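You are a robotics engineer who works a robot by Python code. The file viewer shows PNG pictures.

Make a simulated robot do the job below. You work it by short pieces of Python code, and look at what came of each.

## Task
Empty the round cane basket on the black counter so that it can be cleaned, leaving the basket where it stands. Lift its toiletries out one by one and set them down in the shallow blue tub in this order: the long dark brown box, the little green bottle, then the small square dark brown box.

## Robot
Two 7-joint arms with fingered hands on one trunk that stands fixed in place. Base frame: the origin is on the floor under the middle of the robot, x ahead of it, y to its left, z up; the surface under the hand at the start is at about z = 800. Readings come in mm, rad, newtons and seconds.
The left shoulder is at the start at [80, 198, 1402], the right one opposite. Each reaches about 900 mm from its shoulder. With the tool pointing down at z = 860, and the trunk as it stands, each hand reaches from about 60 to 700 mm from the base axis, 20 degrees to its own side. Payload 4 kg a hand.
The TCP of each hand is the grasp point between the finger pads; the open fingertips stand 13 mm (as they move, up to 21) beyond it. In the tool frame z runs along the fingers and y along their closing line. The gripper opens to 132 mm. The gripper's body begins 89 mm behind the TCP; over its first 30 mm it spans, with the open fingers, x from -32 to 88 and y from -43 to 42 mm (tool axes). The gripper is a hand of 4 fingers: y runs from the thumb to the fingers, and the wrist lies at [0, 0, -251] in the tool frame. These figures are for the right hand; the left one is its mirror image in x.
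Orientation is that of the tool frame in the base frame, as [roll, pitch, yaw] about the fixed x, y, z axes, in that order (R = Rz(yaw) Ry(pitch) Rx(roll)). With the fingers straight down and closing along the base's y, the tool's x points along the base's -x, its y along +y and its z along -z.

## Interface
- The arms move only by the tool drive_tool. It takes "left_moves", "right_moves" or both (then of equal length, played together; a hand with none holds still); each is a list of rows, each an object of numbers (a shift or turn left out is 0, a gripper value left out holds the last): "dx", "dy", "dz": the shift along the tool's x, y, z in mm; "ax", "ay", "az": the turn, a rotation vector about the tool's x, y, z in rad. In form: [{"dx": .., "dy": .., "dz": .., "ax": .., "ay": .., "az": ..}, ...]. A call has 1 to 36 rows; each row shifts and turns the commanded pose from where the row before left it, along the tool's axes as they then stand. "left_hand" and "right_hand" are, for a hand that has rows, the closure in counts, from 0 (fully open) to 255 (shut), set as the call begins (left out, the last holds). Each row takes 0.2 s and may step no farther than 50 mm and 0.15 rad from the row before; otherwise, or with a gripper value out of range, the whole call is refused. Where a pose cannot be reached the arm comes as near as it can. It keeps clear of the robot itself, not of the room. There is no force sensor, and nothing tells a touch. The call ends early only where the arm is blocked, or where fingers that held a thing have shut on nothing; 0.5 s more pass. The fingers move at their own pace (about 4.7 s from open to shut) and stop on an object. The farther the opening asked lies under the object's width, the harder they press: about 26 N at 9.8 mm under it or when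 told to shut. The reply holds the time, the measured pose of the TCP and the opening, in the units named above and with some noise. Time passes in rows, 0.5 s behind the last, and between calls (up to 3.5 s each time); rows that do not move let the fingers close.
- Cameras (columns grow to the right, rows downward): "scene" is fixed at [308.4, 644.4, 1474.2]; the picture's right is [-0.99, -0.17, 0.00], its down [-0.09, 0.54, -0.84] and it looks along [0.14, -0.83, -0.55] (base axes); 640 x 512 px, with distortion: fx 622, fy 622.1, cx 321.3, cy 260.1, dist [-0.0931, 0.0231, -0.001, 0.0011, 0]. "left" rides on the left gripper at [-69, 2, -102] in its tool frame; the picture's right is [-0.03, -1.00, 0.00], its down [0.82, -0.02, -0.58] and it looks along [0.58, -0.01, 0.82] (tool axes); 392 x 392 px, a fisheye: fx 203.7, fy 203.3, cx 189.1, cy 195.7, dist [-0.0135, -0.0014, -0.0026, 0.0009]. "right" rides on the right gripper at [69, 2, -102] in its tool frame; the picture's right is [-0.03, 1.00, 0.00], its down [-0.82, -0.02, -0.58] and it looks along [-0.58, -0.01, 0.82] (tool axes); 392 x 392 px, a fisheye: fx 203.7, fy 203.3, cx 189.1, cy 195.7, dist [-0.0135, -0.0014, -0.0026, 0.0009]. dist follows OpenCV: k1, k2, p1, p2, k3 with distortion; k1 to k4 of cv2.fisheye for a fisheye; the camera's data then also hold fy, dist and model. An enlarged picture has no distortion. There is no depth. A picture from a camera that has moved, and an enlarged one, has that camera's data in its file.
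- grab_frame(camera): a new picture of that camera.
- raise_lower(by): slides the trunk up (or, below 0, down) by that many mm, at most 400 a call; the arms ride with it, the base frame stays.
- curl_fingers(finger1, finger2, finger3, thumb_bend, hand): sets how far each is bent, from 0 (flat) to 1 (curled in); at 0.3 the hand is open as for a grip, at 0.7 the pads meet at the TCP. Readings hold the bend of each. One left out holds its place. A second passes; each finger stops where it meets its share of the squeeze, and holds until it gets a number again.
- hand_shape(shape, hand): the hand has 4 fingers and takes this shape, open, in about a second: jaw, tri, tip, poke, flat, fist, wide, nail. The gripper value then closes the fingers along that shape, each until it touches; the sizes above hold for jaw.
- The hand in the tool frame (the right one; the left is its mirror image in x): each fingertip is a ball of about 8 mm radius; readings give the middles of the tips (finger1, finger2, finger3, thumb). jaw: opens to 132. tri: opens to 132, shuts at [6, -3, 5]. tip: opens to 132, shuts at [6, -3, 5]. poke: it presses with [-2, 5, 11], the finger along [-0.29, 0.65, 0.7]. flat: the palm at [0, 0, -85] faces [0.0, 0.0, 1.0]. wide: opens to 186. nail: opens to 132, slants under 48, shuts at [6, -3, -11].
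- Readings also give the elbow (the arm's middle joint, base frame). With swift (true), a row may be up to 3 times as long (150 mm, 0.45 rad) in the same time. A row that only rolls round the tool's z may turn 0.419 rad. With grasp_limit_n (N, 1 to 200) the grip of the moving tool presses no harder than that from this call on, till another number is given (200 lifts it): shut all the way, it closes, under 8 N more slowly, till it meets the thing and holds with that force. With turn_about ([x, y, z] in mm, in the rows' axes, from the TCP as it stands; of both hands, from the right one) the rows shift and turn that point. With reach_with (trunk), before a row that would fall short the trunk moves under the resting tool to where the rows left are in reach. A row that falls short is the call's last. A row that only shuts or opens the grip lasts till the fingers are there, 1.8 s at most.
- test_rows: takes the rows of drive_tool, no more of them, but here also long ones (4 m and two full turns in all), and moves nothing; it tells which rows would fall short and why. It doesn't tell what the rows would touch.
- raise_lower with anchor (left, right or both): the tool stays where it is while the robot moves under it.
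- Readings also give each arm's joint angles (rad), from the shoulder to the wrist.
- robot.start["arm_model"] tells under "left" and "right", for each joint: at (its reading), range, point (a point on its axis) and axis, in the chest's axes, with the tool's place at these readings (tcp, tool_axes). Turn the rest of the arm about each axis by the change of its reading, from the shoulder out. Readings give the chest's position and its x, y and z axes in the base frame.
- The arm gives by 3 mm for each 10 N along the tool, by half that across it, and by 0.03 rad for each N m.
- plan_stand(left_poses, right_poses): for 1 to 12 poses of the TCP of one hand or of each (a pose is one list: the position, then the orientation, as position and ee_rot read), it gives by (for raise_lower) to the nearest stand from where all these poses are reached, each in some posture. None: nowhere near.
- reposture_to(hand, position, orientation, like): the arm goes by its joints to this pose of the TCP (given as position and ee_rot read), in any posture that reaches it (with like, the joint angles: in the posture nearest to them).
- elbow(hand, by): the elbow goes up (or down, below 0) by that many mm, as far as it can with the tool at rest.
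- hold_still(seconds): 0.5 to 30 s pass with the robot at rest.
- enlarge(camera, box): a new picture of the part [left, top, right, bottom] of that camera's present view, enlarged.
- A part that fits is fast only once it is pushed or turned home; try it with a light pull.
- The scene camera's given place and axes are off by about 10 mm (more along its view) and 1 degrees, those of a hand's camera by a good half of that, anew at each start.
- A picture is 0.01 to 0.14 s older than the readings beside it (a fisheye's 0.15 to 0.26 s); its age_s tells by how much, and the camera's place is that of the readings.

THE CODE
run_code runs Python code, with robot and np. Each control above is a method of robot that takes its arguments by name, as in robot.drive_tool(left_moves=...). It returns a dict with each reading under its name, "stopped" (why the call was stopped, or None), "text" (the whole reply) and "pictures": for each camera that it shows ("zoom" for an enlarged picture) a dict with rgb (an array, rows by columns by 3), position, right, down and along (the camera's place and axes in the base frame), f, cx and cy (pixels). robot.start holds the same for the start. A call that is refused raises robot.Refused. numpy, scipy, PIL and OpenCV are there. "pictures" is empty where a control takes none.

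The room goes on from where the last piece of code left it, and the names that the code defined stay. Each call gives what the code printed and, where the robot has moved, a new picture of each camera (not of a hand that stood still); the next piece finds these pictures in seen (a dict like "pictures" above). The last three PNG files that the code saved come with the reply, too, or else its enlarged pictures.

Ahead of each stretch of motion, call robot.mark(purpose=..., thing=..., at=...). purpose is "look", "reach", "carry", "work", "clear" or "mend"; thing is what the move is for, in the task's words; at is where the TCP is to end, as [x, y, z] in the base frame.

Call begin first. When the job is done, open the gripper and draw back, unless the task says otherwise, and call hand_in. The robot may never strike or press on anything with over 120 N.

Request:
begin()

```text
The code runs in /workdir/runs/start0.
clock: 0.0
left_position: [607.4, 187.4, 1168.6]
left_ee_rot: [-3.141, 0.001, -3.141]
left_width: 132.0
left_shape: jaw
left_bend: [0.3, 0.3, 0.3, 0.3]
left_fingertips: [[-17.7, 73.7, 4.5], [18.1, 74.5, 4.8], [18.2, -74.4, 5.7], [-17.9, -74.4, 4.2]]
left_joint angles: [-0.019, 0.475, 1.302, 0.239, 1.99, 2.704, -2.704]
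left_elbow: [315.3, 192.0, 1323.2]
right_position: [330.5, -204.6, 1064.4]
right_ee_rot: [3.141, 0.001, 3.141]
right_width: 131.8
right_shape: jaw
right_bend: [0.3, 0.3, 0.3, 0.3]
right_fingertips: [[17.2, 73.8, 5.7], [-17.6, 74.1, 5.8], [-18.3, -73.8, 4.6], [18.8, -74.7, 4.8]]
right_joint angles: [0.031, -1.143, 1.66, 1.548, 1.847, 2.861, 0.244]
right_elbow: [40.1, -197.4, 1204.3]
trunk travel left (down, up): [-812.0, 28.0]
chest position: [2.2, -0.3, 1402.0]
chest axes: [[1.0, 0.0, -0.0019], [0.0, 1.0, 0.0], [0.0019, 0.0, 1.0]]
at 0 s; pictures: scene, right, left
```

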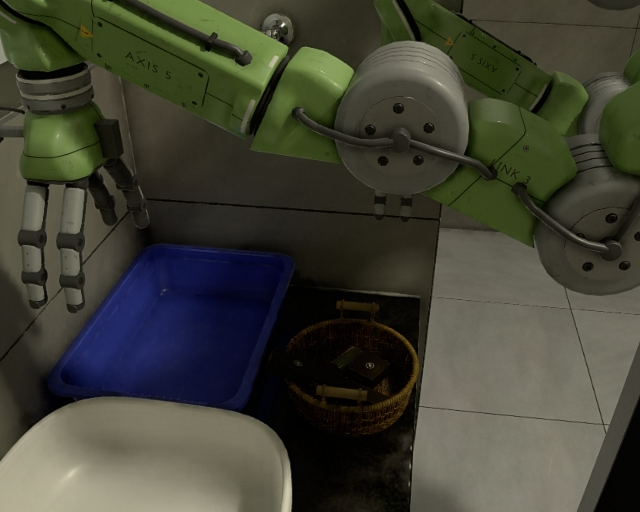

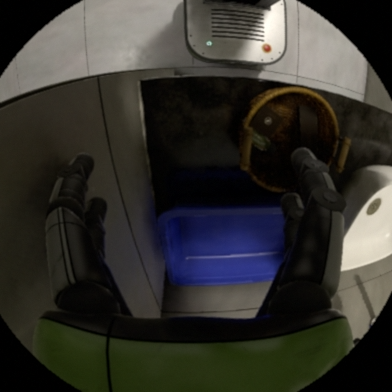

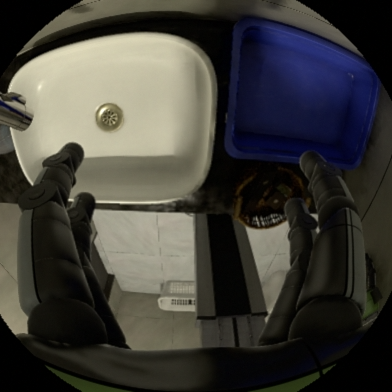

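```python
from PIL import Image
import cv2, json
s=robot.start
print(s.keys())
for k,p in s['pictures'].items():
    print(k,{a:(b if a!='rgb' else b.shape) for a,b in p.items()})
print(s['arm_model'])
def save(p,name,gamma=1.0,scale=1):
    im=(255*(p['rgb']/255.)**gamma).astype(np.uint8)
    if scale!=1: im=cv2.resize(im,None,fx=scale,fy=scale,interpolation=cv2.INTER_CUBIC)
    Image.fromarray(im).save(name)
z1=robot.enlarge(camera='scene',box=[270,290,430,450])['pictures']['zoom']
print({a:(b if a!='rgb' else b.shape) for a,b in z1.items()})
z2=robot.enlarge(camera='right',box=[230,75,360,205])['pictures']['zoom']
print({a:(b if a!='rgb' else b.shape) for a,b in z2.items()})
save(z1,'z1.png',0.5);save(z2,'z2.png',0.5)
```

```text
dict_keys(['stopped', 'text', 'clock', 'left_position', 'left_ee_rot', 'left_width', 'left_shape', 'left_bend', 'left_fingertips', 'left_joint angles', 'left_elbow', 'right_position', 'right_ee_rot', 'right_width', 'right_shape', 'right_bend', 'right_fingertips', 'right_joint angles', 'right_elbow', 'trunk travel left (down, up)', 'chest position', 'chest axes', 'pictures', 'arm_model'])
scene {'position': array([ 308.4,  644.4, 1474.2]), 'right': array([-0.986 , -0.1668,  0.    ]), 'down': array([-0.0913,  0.5394, -0.8371]), 'along': array([ 0.1396, -0.8254, -0.5471]), 'f': 622.0, 'cx': 321.3, 'cy': 260.1, 'fy': 622.1, 'dist': array([-0.0931,  0.0231, -0.001 ,  0.0011,  0.    ]), 'model': 'radial', 'age_s': 0.053, 'rgb': (512, 640, 3)}
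right {'position': array([ 260.7, -203.9, 1167.7]), 'right': array([0.0256, 0.9997, 0.001 ]), 'down': array([ 0.8143, -0.0213,  0.5801]), 'along': array([ 0.5799, -0.014 , -0.8146]), 'f': 203.7, 'cx': 189.1, 'cy': 195.7, 'fy': 203.3, 'dist': array([-0.0135, -0.0014, -0.0026,  0.0009]), 'model': 'fisheye', 'age_s': 0.214, 'rgb': (392, 392, 3)}
left {'position': array([ 675. ,  189.6, 1268.9]), 'right': array([ 2.580e-02, -9.997e-01, -6.000e-04]), 'down': array([-0.8156, -0.0214,  0.5781]), 'along': array([-0.578 , -0.0145, -0.8159]), 'f': 203.7, 'cx': 189.1, 'cy': 195.7, 'fy': 203.3, 'dist': array([-0.0135, -0.0014, -0.0026,  0.0009]), 'model': 'fisheye', 'age_s': 0.238, 'rgb': (392, 392, 3)}
{'left': {'at': [-0.01902, 0.47473, 1.30167, 0.23928, 1.98968, 2.70369, -2.70369], 'range': [[-1.8675, 1.8675], [-1.15192, 2.16421], [-0.45379, 1.65806], [0.03491, 2.56563], [-2.86234, 2.86234], [-2.86234, 2.86234], [-3.00197, 3.00197]], 'point': [[77.1, 197.6, 100.3], [77.3, 197.6, 0.3], [154.3, 196.1, -148.9], [311.2, 193.2, -79.1], [414.8, 191.2, -69.4], [601.9, 187.6, 20.2], [602.2, 187.6, -49.8]], 'axis': [[-0.0019, 0.0, 1.0], [-0.019, -0.9998, 0.0], [-0.019, -0.9998, 0.0], [-0.019, -0.9998, 0.0], [-0.9017, 0.0171, -0.432], [-0.786, 0.3672, 0.4974], [-0.0034, 0.0003, 1.0]], 'slides': [False, False, False, False, False, False, False], 'tcp': [602.8, 187.6, -231.1], 'tool_axes': [[-1.0, -0.0001, -0.0034], [-0.0001, 1.0, -0.0003], [0.0034, -0.0003, -1.0]]}, 'right': {'at': [0.03159, -1.14337, 1.65911, 1.54881, 1.84708, 2.8599, 0.2447], 'range': [[-1.8675, 1.8675], [-1.15192, 2.16421], [-0.45379, 1.65806], [0.03491, 2.56563], [-2.86234, 2.86234], [-2.86234, 2.86234], [-3.00197, 3.00197]], 'point': [[77.1, -197.5, 100.3], [77.3, -197.5, 0.3], [-75.3, -192.6, -69.6], [39.0, -196.3, -197.7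], [142.0, -199.5, -183.0], [324.4, -205.3, -84.3], [324.9, -205.3, -154.3]], 'axis': [[0.0019, 0.0, -1.0], [-0.0317, -0.9995, 0.0], [-0.0317, -0.9995, 0.0], [-0.0317, -0.9995, 0.0], [0.8792, -0.0279, 0.4756], [0.8432, 0.2097, -0.495], [0.0062, -0.0001, -1.0]], 'slides': [False, False, False, False, False, False, False], 'tcp': [326.0, -205.3, -335.6], 'tool_axes': [[-1.0, 0.0, -0.0062], [0.0, 1.0, -0.0001], [0.0062, -0.0001, -1.0]]}}
{'position': array([ 308.4,  644.4, 1474.2]), 'right': array([-0.986 , -0.1668,  0.    ]), 'down': array([-0.0913,  0.5394, -0.8371]), 'along': array([ 0.1396, -0.8254, -0.5471]), 'f': 1962.5, 'cx': 228.4, 'cy': -94.6, 'age_s': 0.053, 'rgb': (512, 640, 3)}
{'position': array([ 260.7, -203.9, 1167.7]), 'right': array([0.0256, 0.9997, 0.001 ]), 'down': array([ 0.8143, -0.0213,  0.5801]), 'along': array([ 0.5799, -0.014 , -0.8146]), 'f': 323.8, 'cx': -66.1, 'cy': 347.8, 'age_s': 0.214, 'rgb': (392, 392, 3)}
at 0 s; pictures: z1.png, z2.png
```

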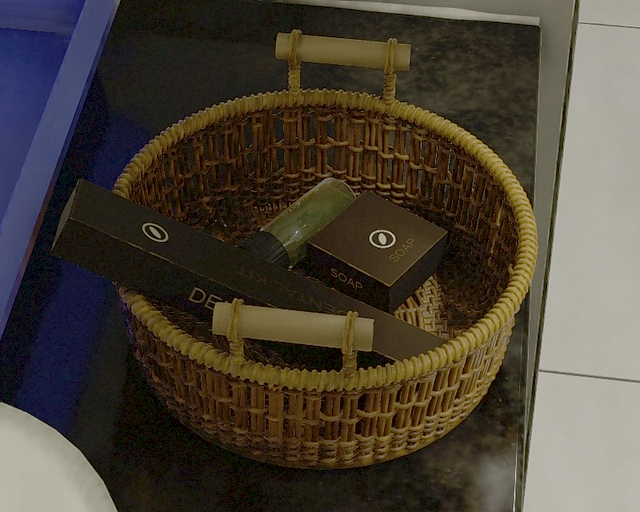

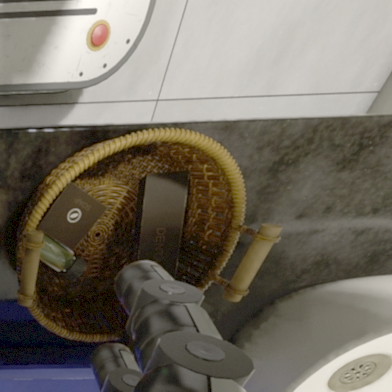

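```python
z3=robot.enlarge(camera='left',box=[225,145,325,245])['pictures']['zoom']
z4=robot.enlarge(camera='scene',box=[315,330,405,402])['pictures']['zoom']
z5=robot.enlarge(camera='right',box=[235,95,300,160])['pictures']['zoom']
save(z3,'z3.png',0.5,2);save(z4,'z4.png',0.45,1.5);save(z5,'z5.png',0.5,2)
```

```text
at 0 s; pictures: z3.png, z4.png, z5.png
```

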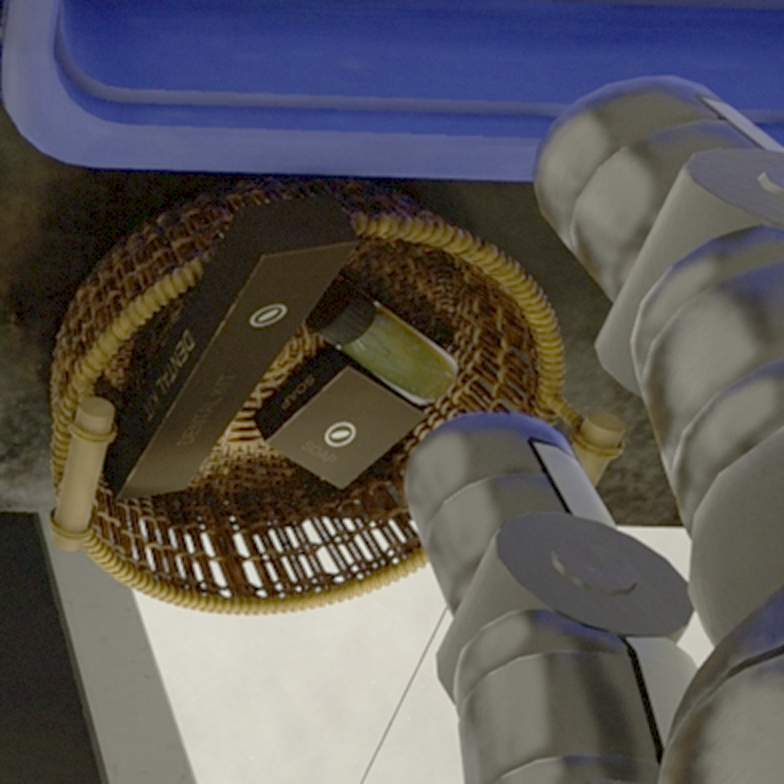

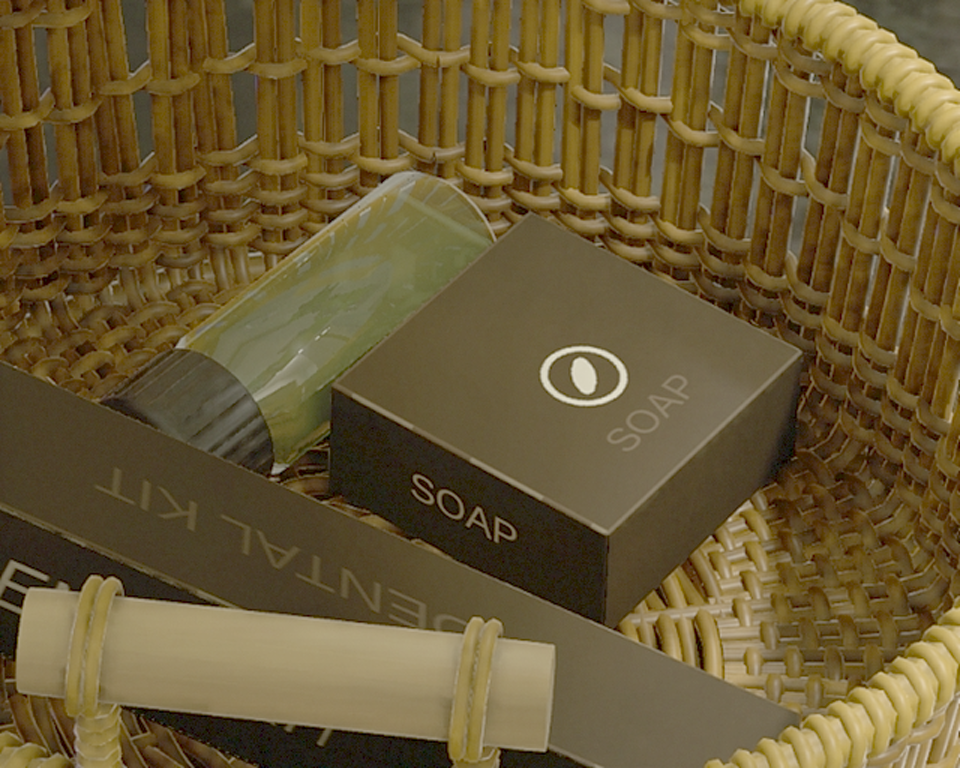

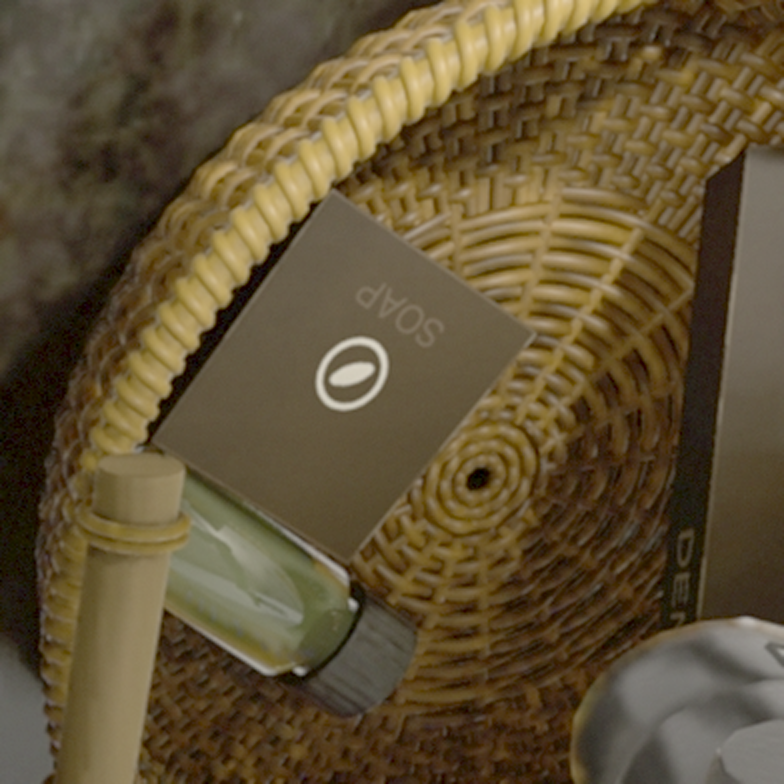

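```python
from scipy.spatial.transform import Rotation as Rot
from scipy.optimize import least_squares
np.set_printoptions(precision=3,suppress=True,linewidth=150)
def camR(p): return np.array([p['right'],p['down'],p['along']]).T
def ray_c(p,uv):
    K=np.array([[p['f'],0,p['cx']],[0,p.get('fy',p['f']),p['cy']],[0,0,1.]])
    a=np.array(uv,float).reshape(1,1,2)
    if p.get('model')=='fisheye': q=cv2.fisheye.undistortPoints(a,K,np.array(p['dist'])).ravel()
    elif p.get('model')=='radial': q=cv2.undistortPoints(a,K,np.array(p['dist'])).ravel()
    else: q=np.array([(uv[0]-p['cx'])/p['f'],(uv[1]-p['cy'])/p['f']])
    d=np.array([q[0],q[1],1.]); return d/np.linalg.norm(d)
def ray(p,uv): 
    d=camR(p)@ray_c(p,uv); return np.array(p['position'],float),d/np.linalg.norm(d)
def tri(obs):
    A=np.zeros((3,3));b=np.zeros(3);rs=[ray(p,uv) for p,uv in obs]
    for o,d in rs:
        M=np.eye(3)-np.outer(d,d);A+=M;b+=M@o
    x=np.linalg.solve(A,b)
    return x,np.array([np.linalg.norm(np.cross(x-o,d)) for o,d in rs])
def onz(p,uv,z):
    o,d=ray(p,uv);return o+d*(z-o[2])/d[2]
def proj(p,X):
    X=np.atleast_2d(np.array(X,float));c=(X-p['position'])@camR(p)
    K=np.array([[p['f'],0,p['cx']],[0,p.get('fy',p['f']),p['cy']],[0,0,1.]])
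    if p.get('model')=='fisheye': return cv2.fisheye.projectPoints(c.reshape(-1,1,3),np.zeros(3),np.zeros(3),K,np.array(p['dist']))[0].reshape(-1,2)
    return cv2.projectPoints(c,np.zeros(3),np.zeros(3),K,np.array(p.get('dist',np.zeros(5))))[0].reshape(-1,2)
def S(uv,s): return ((uv[0]+.5)/s-.5,(uv[1]+.5)/s-.5)
pts={'sA':[(z4,S((609,535),1.5)),(z5,S((535,338),2)),(z3,S((266,441),2))],
'sB':[(z4,S((802,353),1.5)),(z5,S((334,190),2)),(z3,S((342,489),2))],
'sC':[(z4,S((531,212),1.5)),(z5,S((154,440),2)),(z3,S((424,412),2))],
'sD':[(z4,S((332,384),1.5)),(z5,S((350,565),2)),(z3,S((349,365),2))],
'slogo':[(z4,S((584,376),1.5)),(z5,S((352,374),2)),(z3,S((340,434),2))],
'llogo':[(z1,(154.5,232)),(z3,S((267,315),2))],
'lT1':[(z1,(80,179)),(z3,S((357,240),2))],
'lT2':[(z1,(69,219)),(z3,S((262,255),2))],
'lB2':[(z2,(188,172)),(z3,S((115,499),2))],
'lB1':[(z2,(146,173)),(z3,S((186,489),2))],
}
for k,o in pts.items(): print(k,*tri(o))
z6=robot.enlarge(camera='scene',box=[30,220,320,440])['pictures']['zoom']
z7=robot.enlarge(camera='left',box=[215,5,390,180])['pictures']['zoom']
z8=robot.enlarge(camera='right',box=[130,150,310,330])['pictures']['zoom']
save(z6,'z6.png',0.5,1.5);save(z7,'z7.png',0.5,2);save(z8,'z8.png',0.5,2)
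```

```text
sA [342.785 -34.11  823.697] [4.849 3.872 5.217]
sB [317.641 -76.088 824.372] [6.106 4.069 5.461]
sC [ 360.43  -100.858  822.583] [5.147 4.494 5.448]
sD [385.049 -58.765 823.387] [5.199 4.404 6.085]
slogo [348.704 -66.062 823.881] [5.649 4.106 5.525]
llogo [446.416   8.638 881.44 ] [4.589 4.589]
lT1 [483.694  -9.122 891.961] [4.971 4.971]
lT2 [480.365  24.62  898.344] [4.758 4.758]
lB2 [309.292  26.81  831.646] [2.449 2.449]
lB1 [310.334  -7.681 824.762] [2.774 2.774]
at 0 s; pictures: z6.png, z7.png, z8.png
```

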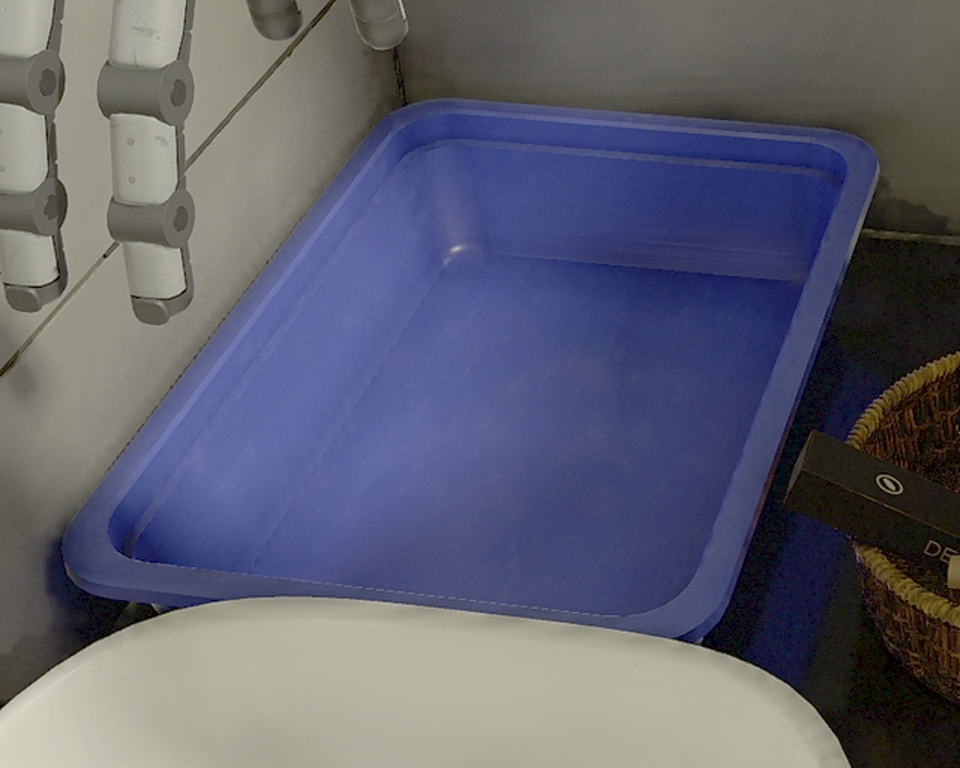

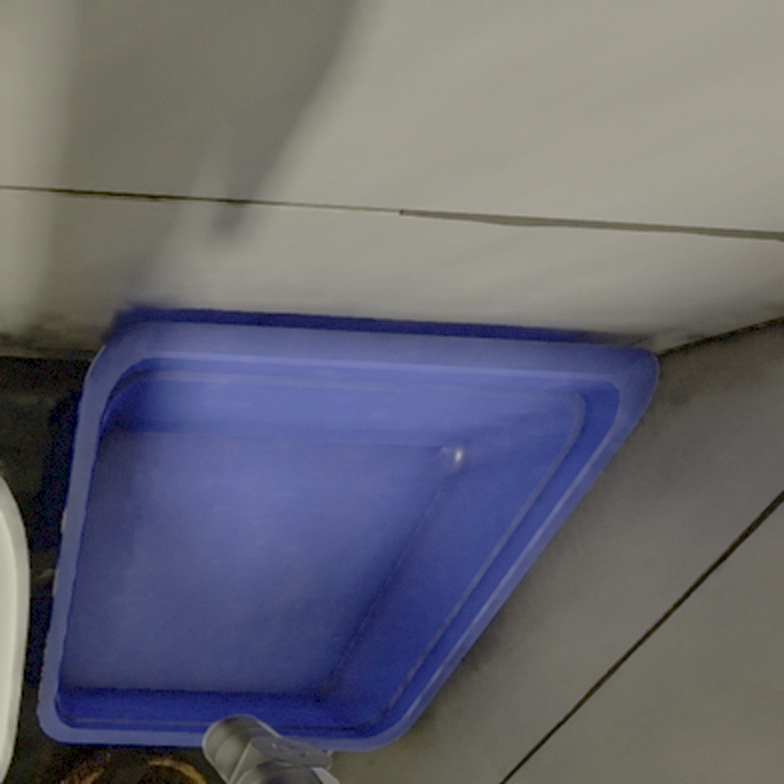

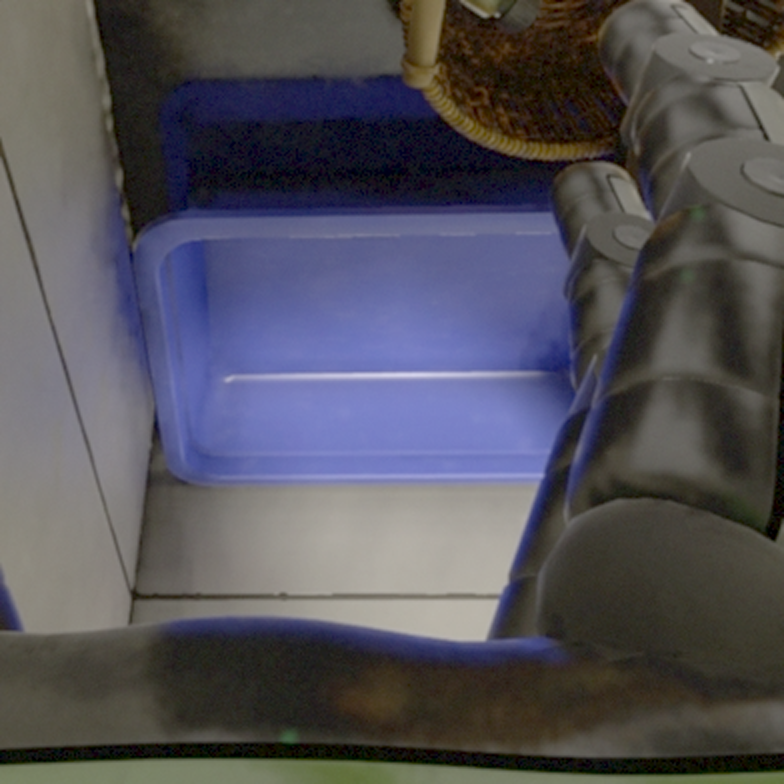

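```python
for k in ['scene','right','left']:
    save(s['pictures'][k],k+'0.png',0.6,2 if k=='scene' else 3)
```

```text
at 0 s; pictures: scene0.png, right0.png, left0.png
```

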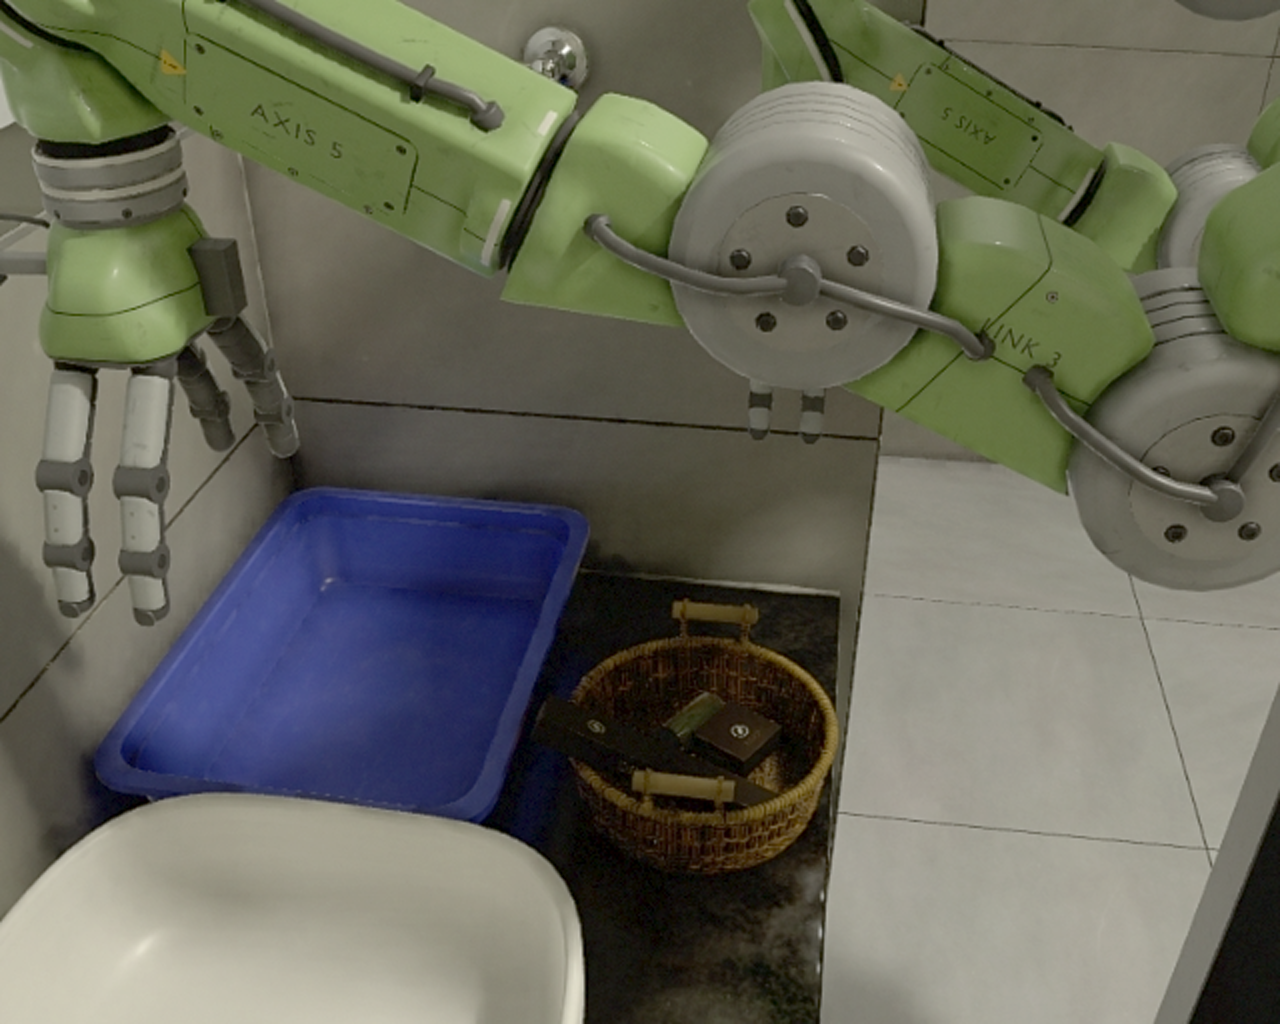

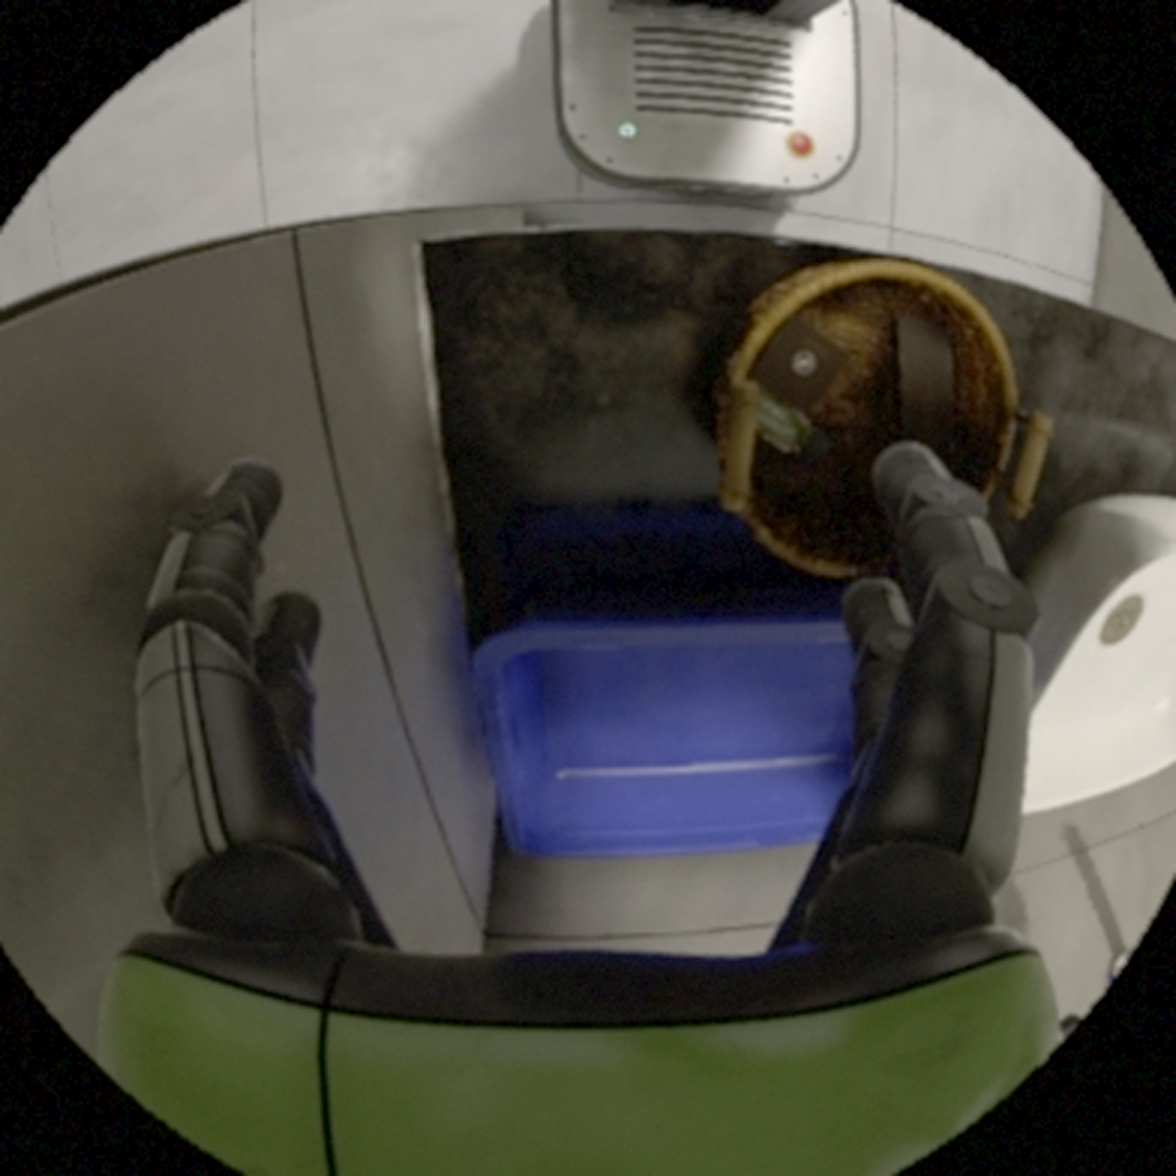

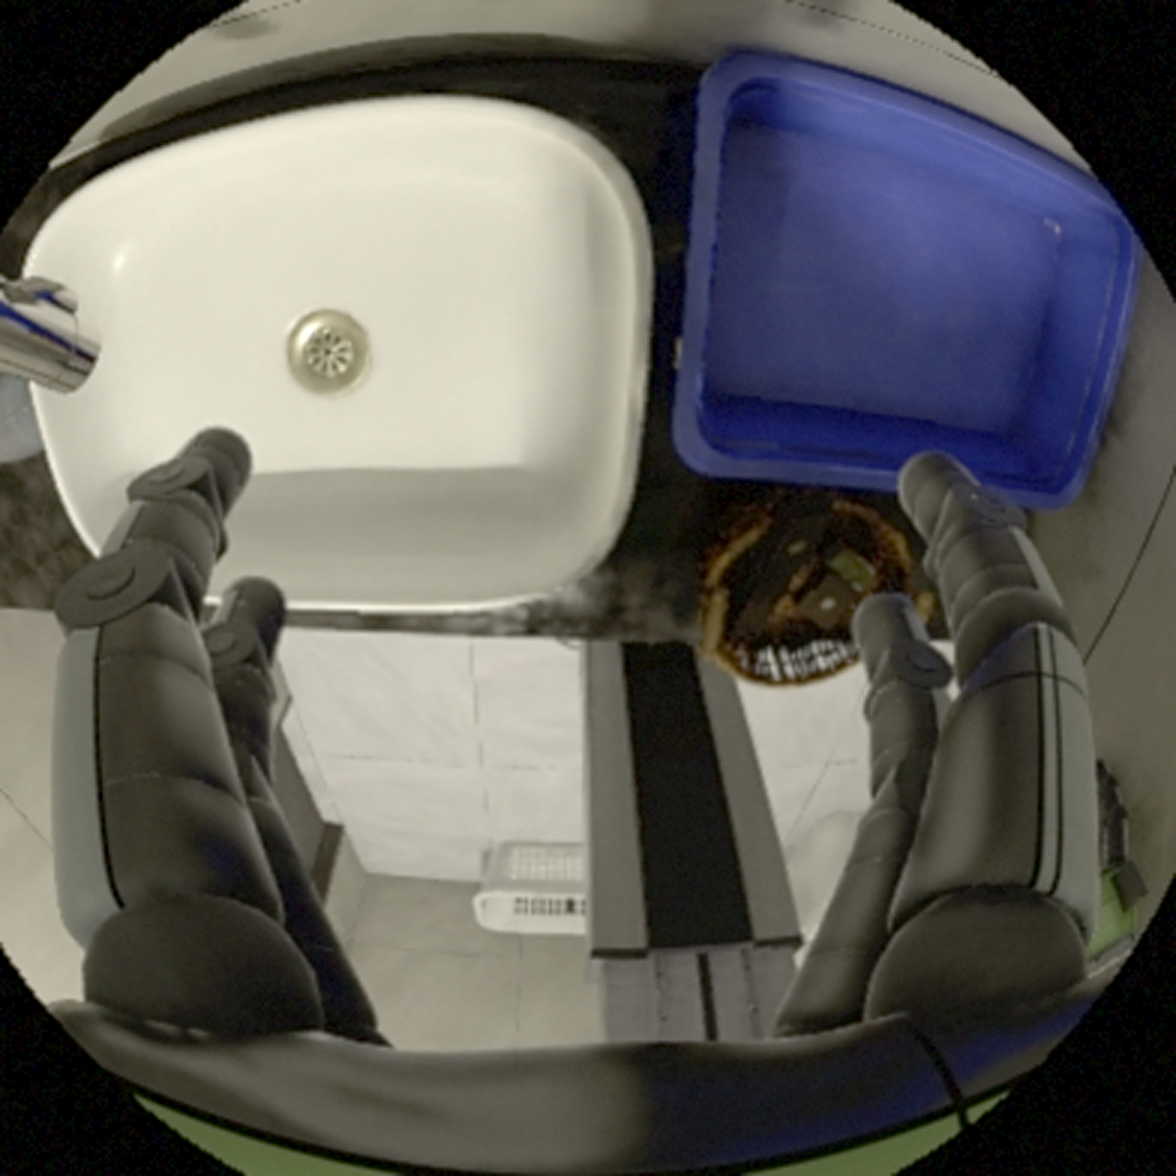

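```python
def pose(r,h='right'):
    return np.array(r[h+'_position'],float),Rot.from_euler('xyz',r[h+'_ee_rot']).as_matrix()
tips0=np.array([[18,74,5],[-18,74,5],[-18,-74,5],[18,-74,5.]])
def ball(p,X,r,n=40):
    d=X-p['position'];L=np.linalg.norm(d);d=d/L
    a=np.cross(d,[0.3,0.5,0.8]);a/=np.linalg.norm(a);b=np.cross(d,a)
    t=np.linspace(0,2*np.pi,n);al=np.arcsin(r/L)
    return p['position']+L*(np.cos(al)*d+np.sin(al)*(np.outer(np.cos(t),a)+np.outer(np.sin(t),b)))
def draw(p,lines=(),gamma=0.5,scale=2,points=()):
    im=(255*(p['rgb']/255.)**gamma).astype(np.uint8)
    im=cv2.resize(im,None,fx=scale,fy=scale,interpolation=cv2.INTER_CUBIC)
    for L in lines:
        uv=(proj(p,L)+.5)*scale-.5
        if np.abs(uv).max()<1e5: cv2.polylines(im,[np.round(uv*8).astype(np.int32)],False,(255,0,0),1,cv2.LINE_AA,3)
    for X in points:
        uv=((proj(p,X)+.5)*scale-.5)[0]
        cv2.circle(im,tuple(int(v) for v in np.round(uv)),3,(0,255,255),1)
    return im
pR,RR=pose(s);pL,RL=pose(s,'left')
tR=pR+tips0@RR.T;tL=pL+tips0@RL.T
rr=robot.enlarge(camera='right',box=[45,140,135,230]);print(rr.keys())
f1=rr['pictures']['zoom']
f2=robot.enlarge(camera='right',box=[260,135,350,225])['pictures']['zoom']
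f3=robot.enlarge(camera='left',box=[30,135,120,225])['pictures']['zoom']
f4=robot.enlarge(camera='left',box=[265,140,355,230])['pictures']['zoom']
f5=robot.enlarge(camera='scene',box=[5,190,165,320])['pictures']['zoom']
f6=robot.enlarge(camera='scene',box=[345,165,445,245])['pictures']['zoom']
Image.fromarray(np.hstack([draw(f,[ball(f,t,8) for t in tR]) for f in (f1,f2)])).save('a.png')
Image.fromarray(np.hstack([draw(f,[ball(f,t,8) for t in tL]) for f in (f3,f4)])).save('b.png')
Image.fromarray(np.hstack([draw(f,[ball(f,t,8) for t in np.vstack([tR,tL])],scale=1.25) for f in (f5,f6)])).save('c.png')
```

```text
dict_keys(['stopped', 'text', '3.09 times; it has an f, cx and cy of its own', 'pictures'])
at 0 s; pictures: a.png, b.png, c.png
```

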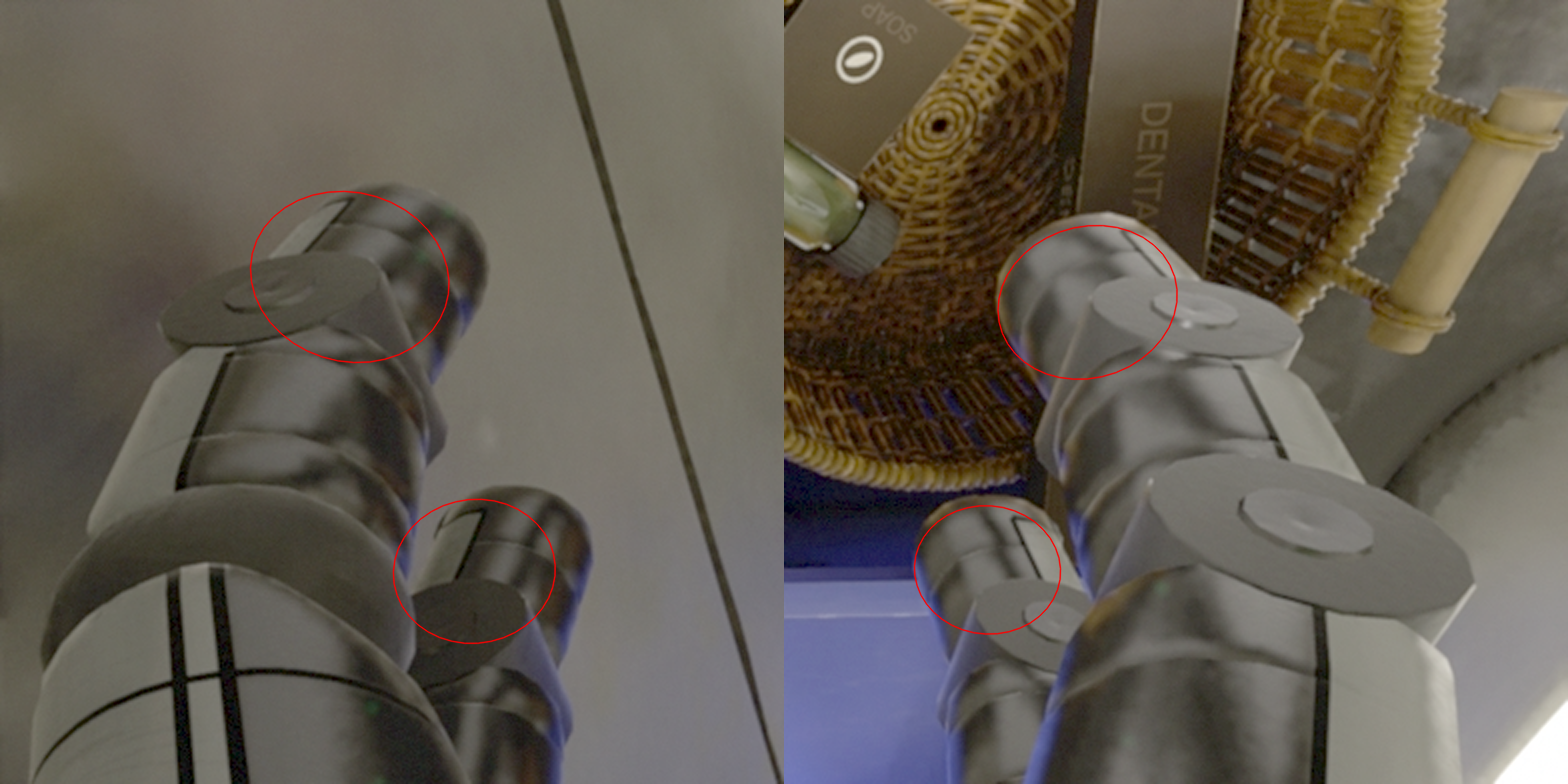

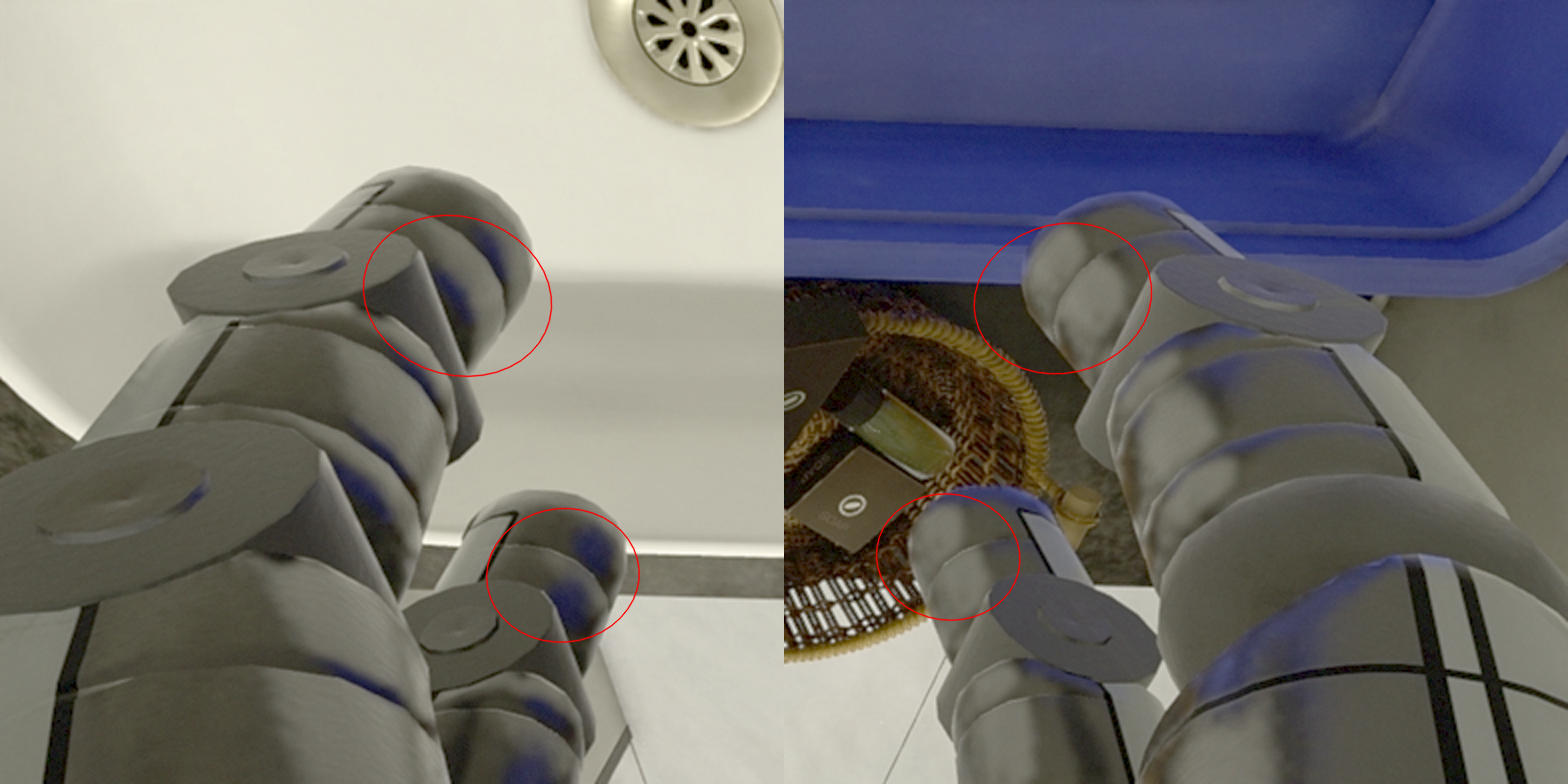

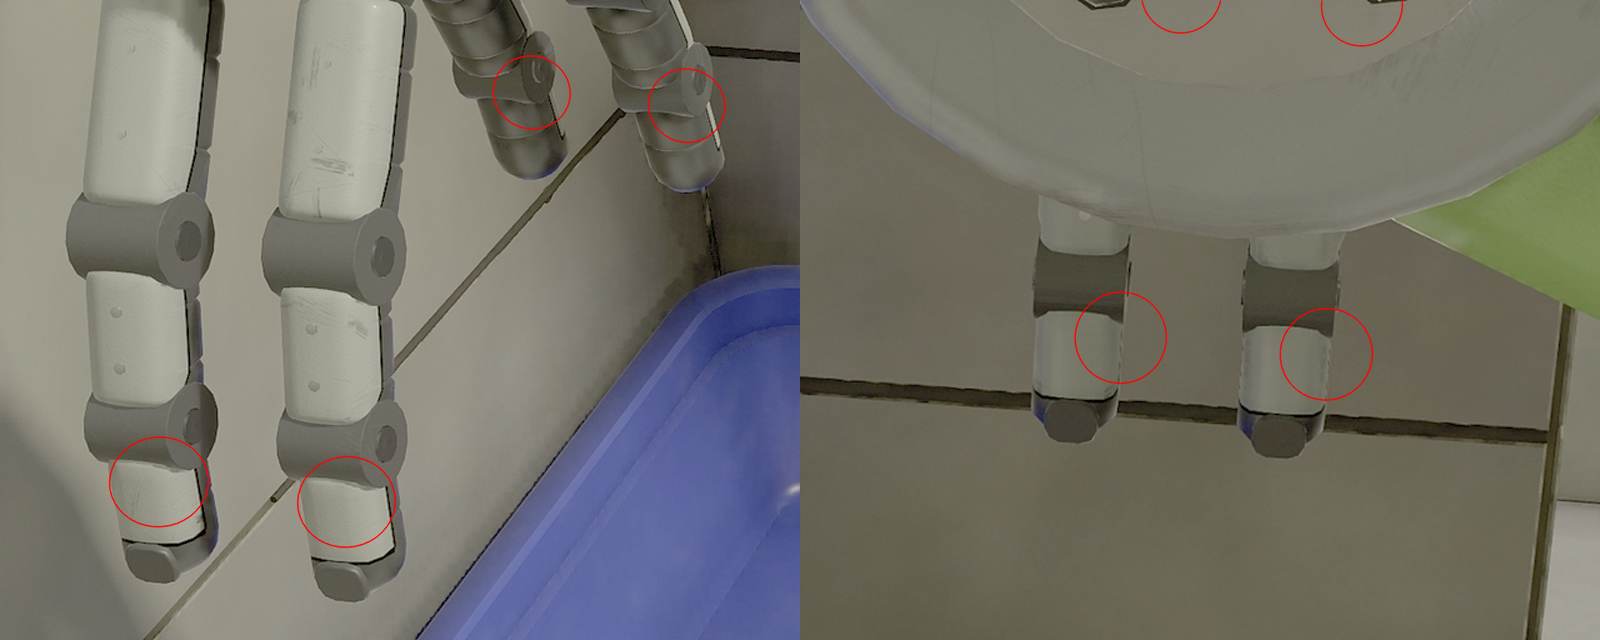

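```python
P0=s['pictures']
def tag(p,cam,r=None):
    p['cam']=cam;return p
for p in (P0['scene'],z1,z4,z6,f5,f6):tag(p,'scene')
for p in (P0['right'],z2,z5,z8,f1,f2):tag(p,'right')
for p in (P0['left'],z3,z7,f3,f4):tag(p,'left')
def sh(p,X,d,sc=2): return proj(p,X)[0]+np.array(d)/sc
known=[(f1,sh(f1,tR[3],(38,-7)),tR[3]),(f1,sh(f1,tR[2],(37,-12)),tR[2]),(f2,sh(f2,tR[0],(-1,-10)),tR[0]),(f2,sh(f2,tR[1],(0,-9)),tR[1]),
(f3,sh(f3,tL[1],(-18,-48)),tL[1]),(f3,sh(f3,tL[0],(-13,-18)),tL[0]),(f4,sh(f4,tL[2],(48,-31)),tL[2]),(f4,sh(f4,tL[3],(33,-9)),tL[3]),
(f5,S((168,530),1.25),tL[1]),(f5,S((355,548),1.25),tL[0]),(f5,S((529,143),1.25),tL[2]),(f5,S((686,154),1.25),tL[3]),
(f6,S((274,394),1.25),tR[1]),(f6,S((483,408),1.25),tR[0])]
pts['drain']=[(f3,S((690,30),2)),(z2,(357,371))]
pts['ccorner']=[(z1,(540,26)),(P0['right'],S((424,243),3))]
pts['wallcorner']=[(f5,S((690,49),1.25)),(z8,S((134,597),2))]
pts['walledge']=[(f6,S((750,437),1.25)),(P0['right'],S((295,229),3))]
pts['h1a']=[(z1,(276,46)),(z3,S((605,422),2))]
pts['h1b']=[(z1,(410,57)),(z5,S((139,466),2))]
pts['h2a']=[(z4,S((24,641),1.5)),(z3,S((95,409),2))]
pts['h2b']=[(z4,S((551,697),1.5)),(f2,S((1537-784,97),2))]
cal={c:np.zeros(6) for c in ['scene','right','left']}
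def C(p,cal_=None):
    c=(cal_ or cal)[p['cam']];q=dict(p);R=camR(p)
    q['position']=p['position']+R@c[:3];R2=R@Rot.from_rotvec(c[3:]).as_matrix()
    q['right'],q['down'],q['along']=R2.T;return q
def perp(p,uv,X,cal_):
    q=C(p,cal_);o,d=ray(q,uv);L=np.linalg.norm(X-o)
    return np.cross(X-o,d)/(0.4+L*0.7/p['f'])
def bundle(pts,known):
    names=list(pts);X0=np.array([tri([(C(p),uv) for p,uv in pts[k]])[0] for k in names])
    sg={'scene':[10,10,15,.017,.017,.017],'right':[4,4,5,.01,.01,.01],'left':[4,4,5,.01,.01,.01]}
    def f(v):
        c={k:v[6*i:6*i+6] for i,k in enumerate(sg)};X=v[18:].reshape(-1,3)
        r=[c[k]/np.array(sg[k]) for k in sg]
        for p,uv,Y in known:r.append(perp(p,uv,Y,c)*.8)
        for k,Y in zip(names,X):
            for p,uv in pts[k]:r.append(perp(p,uv,Y,c))
        return np.concatenate(r)
    v0=np.concatenate([cal[k] for k in sg]+[X0.ravel()])
    o=least_squares(f,v0,loss='soft_l1',x_scale='jac')
    return {k:o.x[6*i:6*i+6] for i,k in enumerate(sg)},o
cal,o=bundle(pts,known);print(cal,o.cost)
W={}
for k,ob in pts.items():
    W[k],e=tri([(C(p),uv) for p,uv in ob]);print(k,W[k],e)
print([round(float(np.linalg.norm(perp(p,uv,Y,cal))),1) for p,uv,Y in known])
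```

```text
{'scene': array([ -2.25 ,  -4.197, -12.183,   0.006,   0.009,   0.008]), 'right': array([-0.5  , -0.04 , -3.33 , -0.01 , -0.009,  0.001]), 'left': array([-1.651,  2.236,  5.28 , -0.002,  0.001, -0.006])} 8.679275259065246
sA [341.386 -35.984 827.157] [0.531 0.352 0.259]
sB [315.903 -77.973 827.642] [0.268 0.123 0.27 ]
sC [ 358.612 -102.747  826.441] [0.905 0.461 0.892]
sD [383.538 -60.653 827.384] [0.11  0.387 0.341]
slogo [347.103 -67.951 827.495] [0.22  0.146 0.164]
llogo [444.373  10.369 888.797] [0.036 0.036]
lT1 [481.508  -6.425 900.451] [0.026 0.026]
lT2 [478.487  27.053 906.904] [0.268 0.268]
lB2 [310.249  27.006 832.2  ] [0.519 0.519]
lB1 [311.16   -7.428 824.991] [0.259 0.259]
drain [568.439 372.765 821.547] [0.457 0.457]
ccorner [ 274.192 -291.233  802.414] [0.234 0.234]
wallcorner [ 790.848 -295.494  966.509] [0.063 0.063]
walledge [ 255.084 -297.292  966.826] [0.274 0.274]
h1a [ 407.906 -122.9    897.713] [0.299 0.299]
h1b [ 341.648 -125.014  896.663] [0.05 0.05]
h2a [407.668  67.986 898.178] [0.212 0.212]
h2b [342.222  67.122 897.578] [0.14 0.14]
[0.3, 0.8, 0.5, 0.8, 1.3, 0.9, 0.7, 0.9, 0.8, 0.5, 0.7, 1.5, 1.0, 1.2]
at 0 s; pictures: none, as the robot has not moved
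```

```python
def onplane(p,uv,n,d):
    o,r=ray(C(p),uv);n=np.array(n,float);return o+r*(d-o@n)/(r@n)
print('fitting',onplane(P0['scene'],(278,30),[0,1,0],-296))
print('shelf',onplane(P0['scene'],(0,132),[1,0,0],791))
def raydist_circle(p,uv,c):
    X=onz(C(p),uv,c[2]);return np.hypot(X[0]-c[0],X[1]-c[1])-c[3]
rim=[(z1,u) for u in [(330,98),(230,110),(150,152),(420,119),(495,167),(527,235),(505,305),(430,364),(310,381),(200,353),(135,300)]]+[(z3,S(u,2)) for u in [(420,229),(500,265),(545,340),(150,305),(95,360),(170,595),(280,604),(380,575)]]+[(z2,u) for u in [(170,134),(100,155),(50,195),(225,165),(238,210),(70,330)]]
o=least_squares(lambda c:[raydist_circle(p,u,c) for p,u in rim],[375,-28,868,95]);print('rim',o.x,o.fun);rimc=o.x
# bottle silhouettes
sil=[(z4,S(u,1.5)) for u in [(200,326),(290,254),(380,183),(300,455),(325,434)]]+[(z5,S(u,2)) for u in [(168,610),(220,644),(262,671)]]+[(z3,S(u,2)) for u in [(380,304),(415,329),(450,355),(340,353)]]
def linedist(p,uv,b):
    o,d=ray(C(p),uv);a=np.array([np.cos(b[2]),np.sin(b[2]),0]);n=np.cross(a,d);n/=np.linalg.norm(n)
    return abs((np.array([b[0],-85,b[1]])-o)@n)-b[3]
o=least_squares(lambda b:[linedist(p,u,b) for p,u in sil],[388,818,1.0,13]);print('bottle',o.x,o.fun);bb=o.x
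ba=np.array([np.cos(bb[2]),np.sin(bb[2]),0]);b0=np.array([bb[0],-85,bb[1]])
def circ(c,a,r,n=40):
    a=np.array(a,float);u=np.cross(a,[0.1,0.2,0.97]);u/=np.linalg.norm(u);v=np.cross(a,u);t=np.linspace(0,2*np.pi,n)
    return c+r*(np.outer(np.cos(t),u)+np.outer(np.sin(t),v))
def boxlines(top,th):
    top=np.array(top);n=np.cross(top[2]-top[0],top[3]-top[1]);n/=np.linalg.norm(n);n*=np.sign(n[2])
    bot=top-th*n
    return [top[[0,1,2,3,0]],bot[[0,1,2,3,0]]]+[np.array([a,b]) for a,b in zip(top,bot)]
L=[circ(b0+t*ba,ba,bb[3]) for t in (-30,25,40)]+[circ(rimc[:3],[0,0,1],rimc[3])]+boxlines([W[k] for k in ['sA','sB','sC','sD']],22)+boxlines([W[k] for k in ['lT1','lT2','lB2','lB1']],22)
Image.fromarray(draw(C(z1),L)).save('a.png')
Image.fromarray(np.hstack([draw(C(z3),L),draw(C(z5),L)])).save('b.png')
z9=tag(robot.enlarge(camera='scene',box=[230,0,330,80])['pictures']['zoom'],'scene');save(z9,'c.png',0.7)
```

```text
fitting [ 525.036 -296.    1273.029]
shelf [ 791.      37.656 1225.013]
rim [374.214 -28.411 866.568  95.623] [ 0.762  0.364  1.434 -0.476  0.231 -0.364 -1.35   0.459  0.024  0.528  0.503  1.074  1.041 -0.085 -0.827  0.534  1.385  1.027 -0.734  0.578 -1.109
  0.816 -1.352  0.127 -4.591]
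bottle [384.626 819.133   1.009  12.266] [-0.281 -0.22  -0.276 -0.401 -0.441 -0.141 -0.047 -0.044  0.415  0.446  0.142  0.849]
at 0 s; pictures: a.png, b.png, c.png
```

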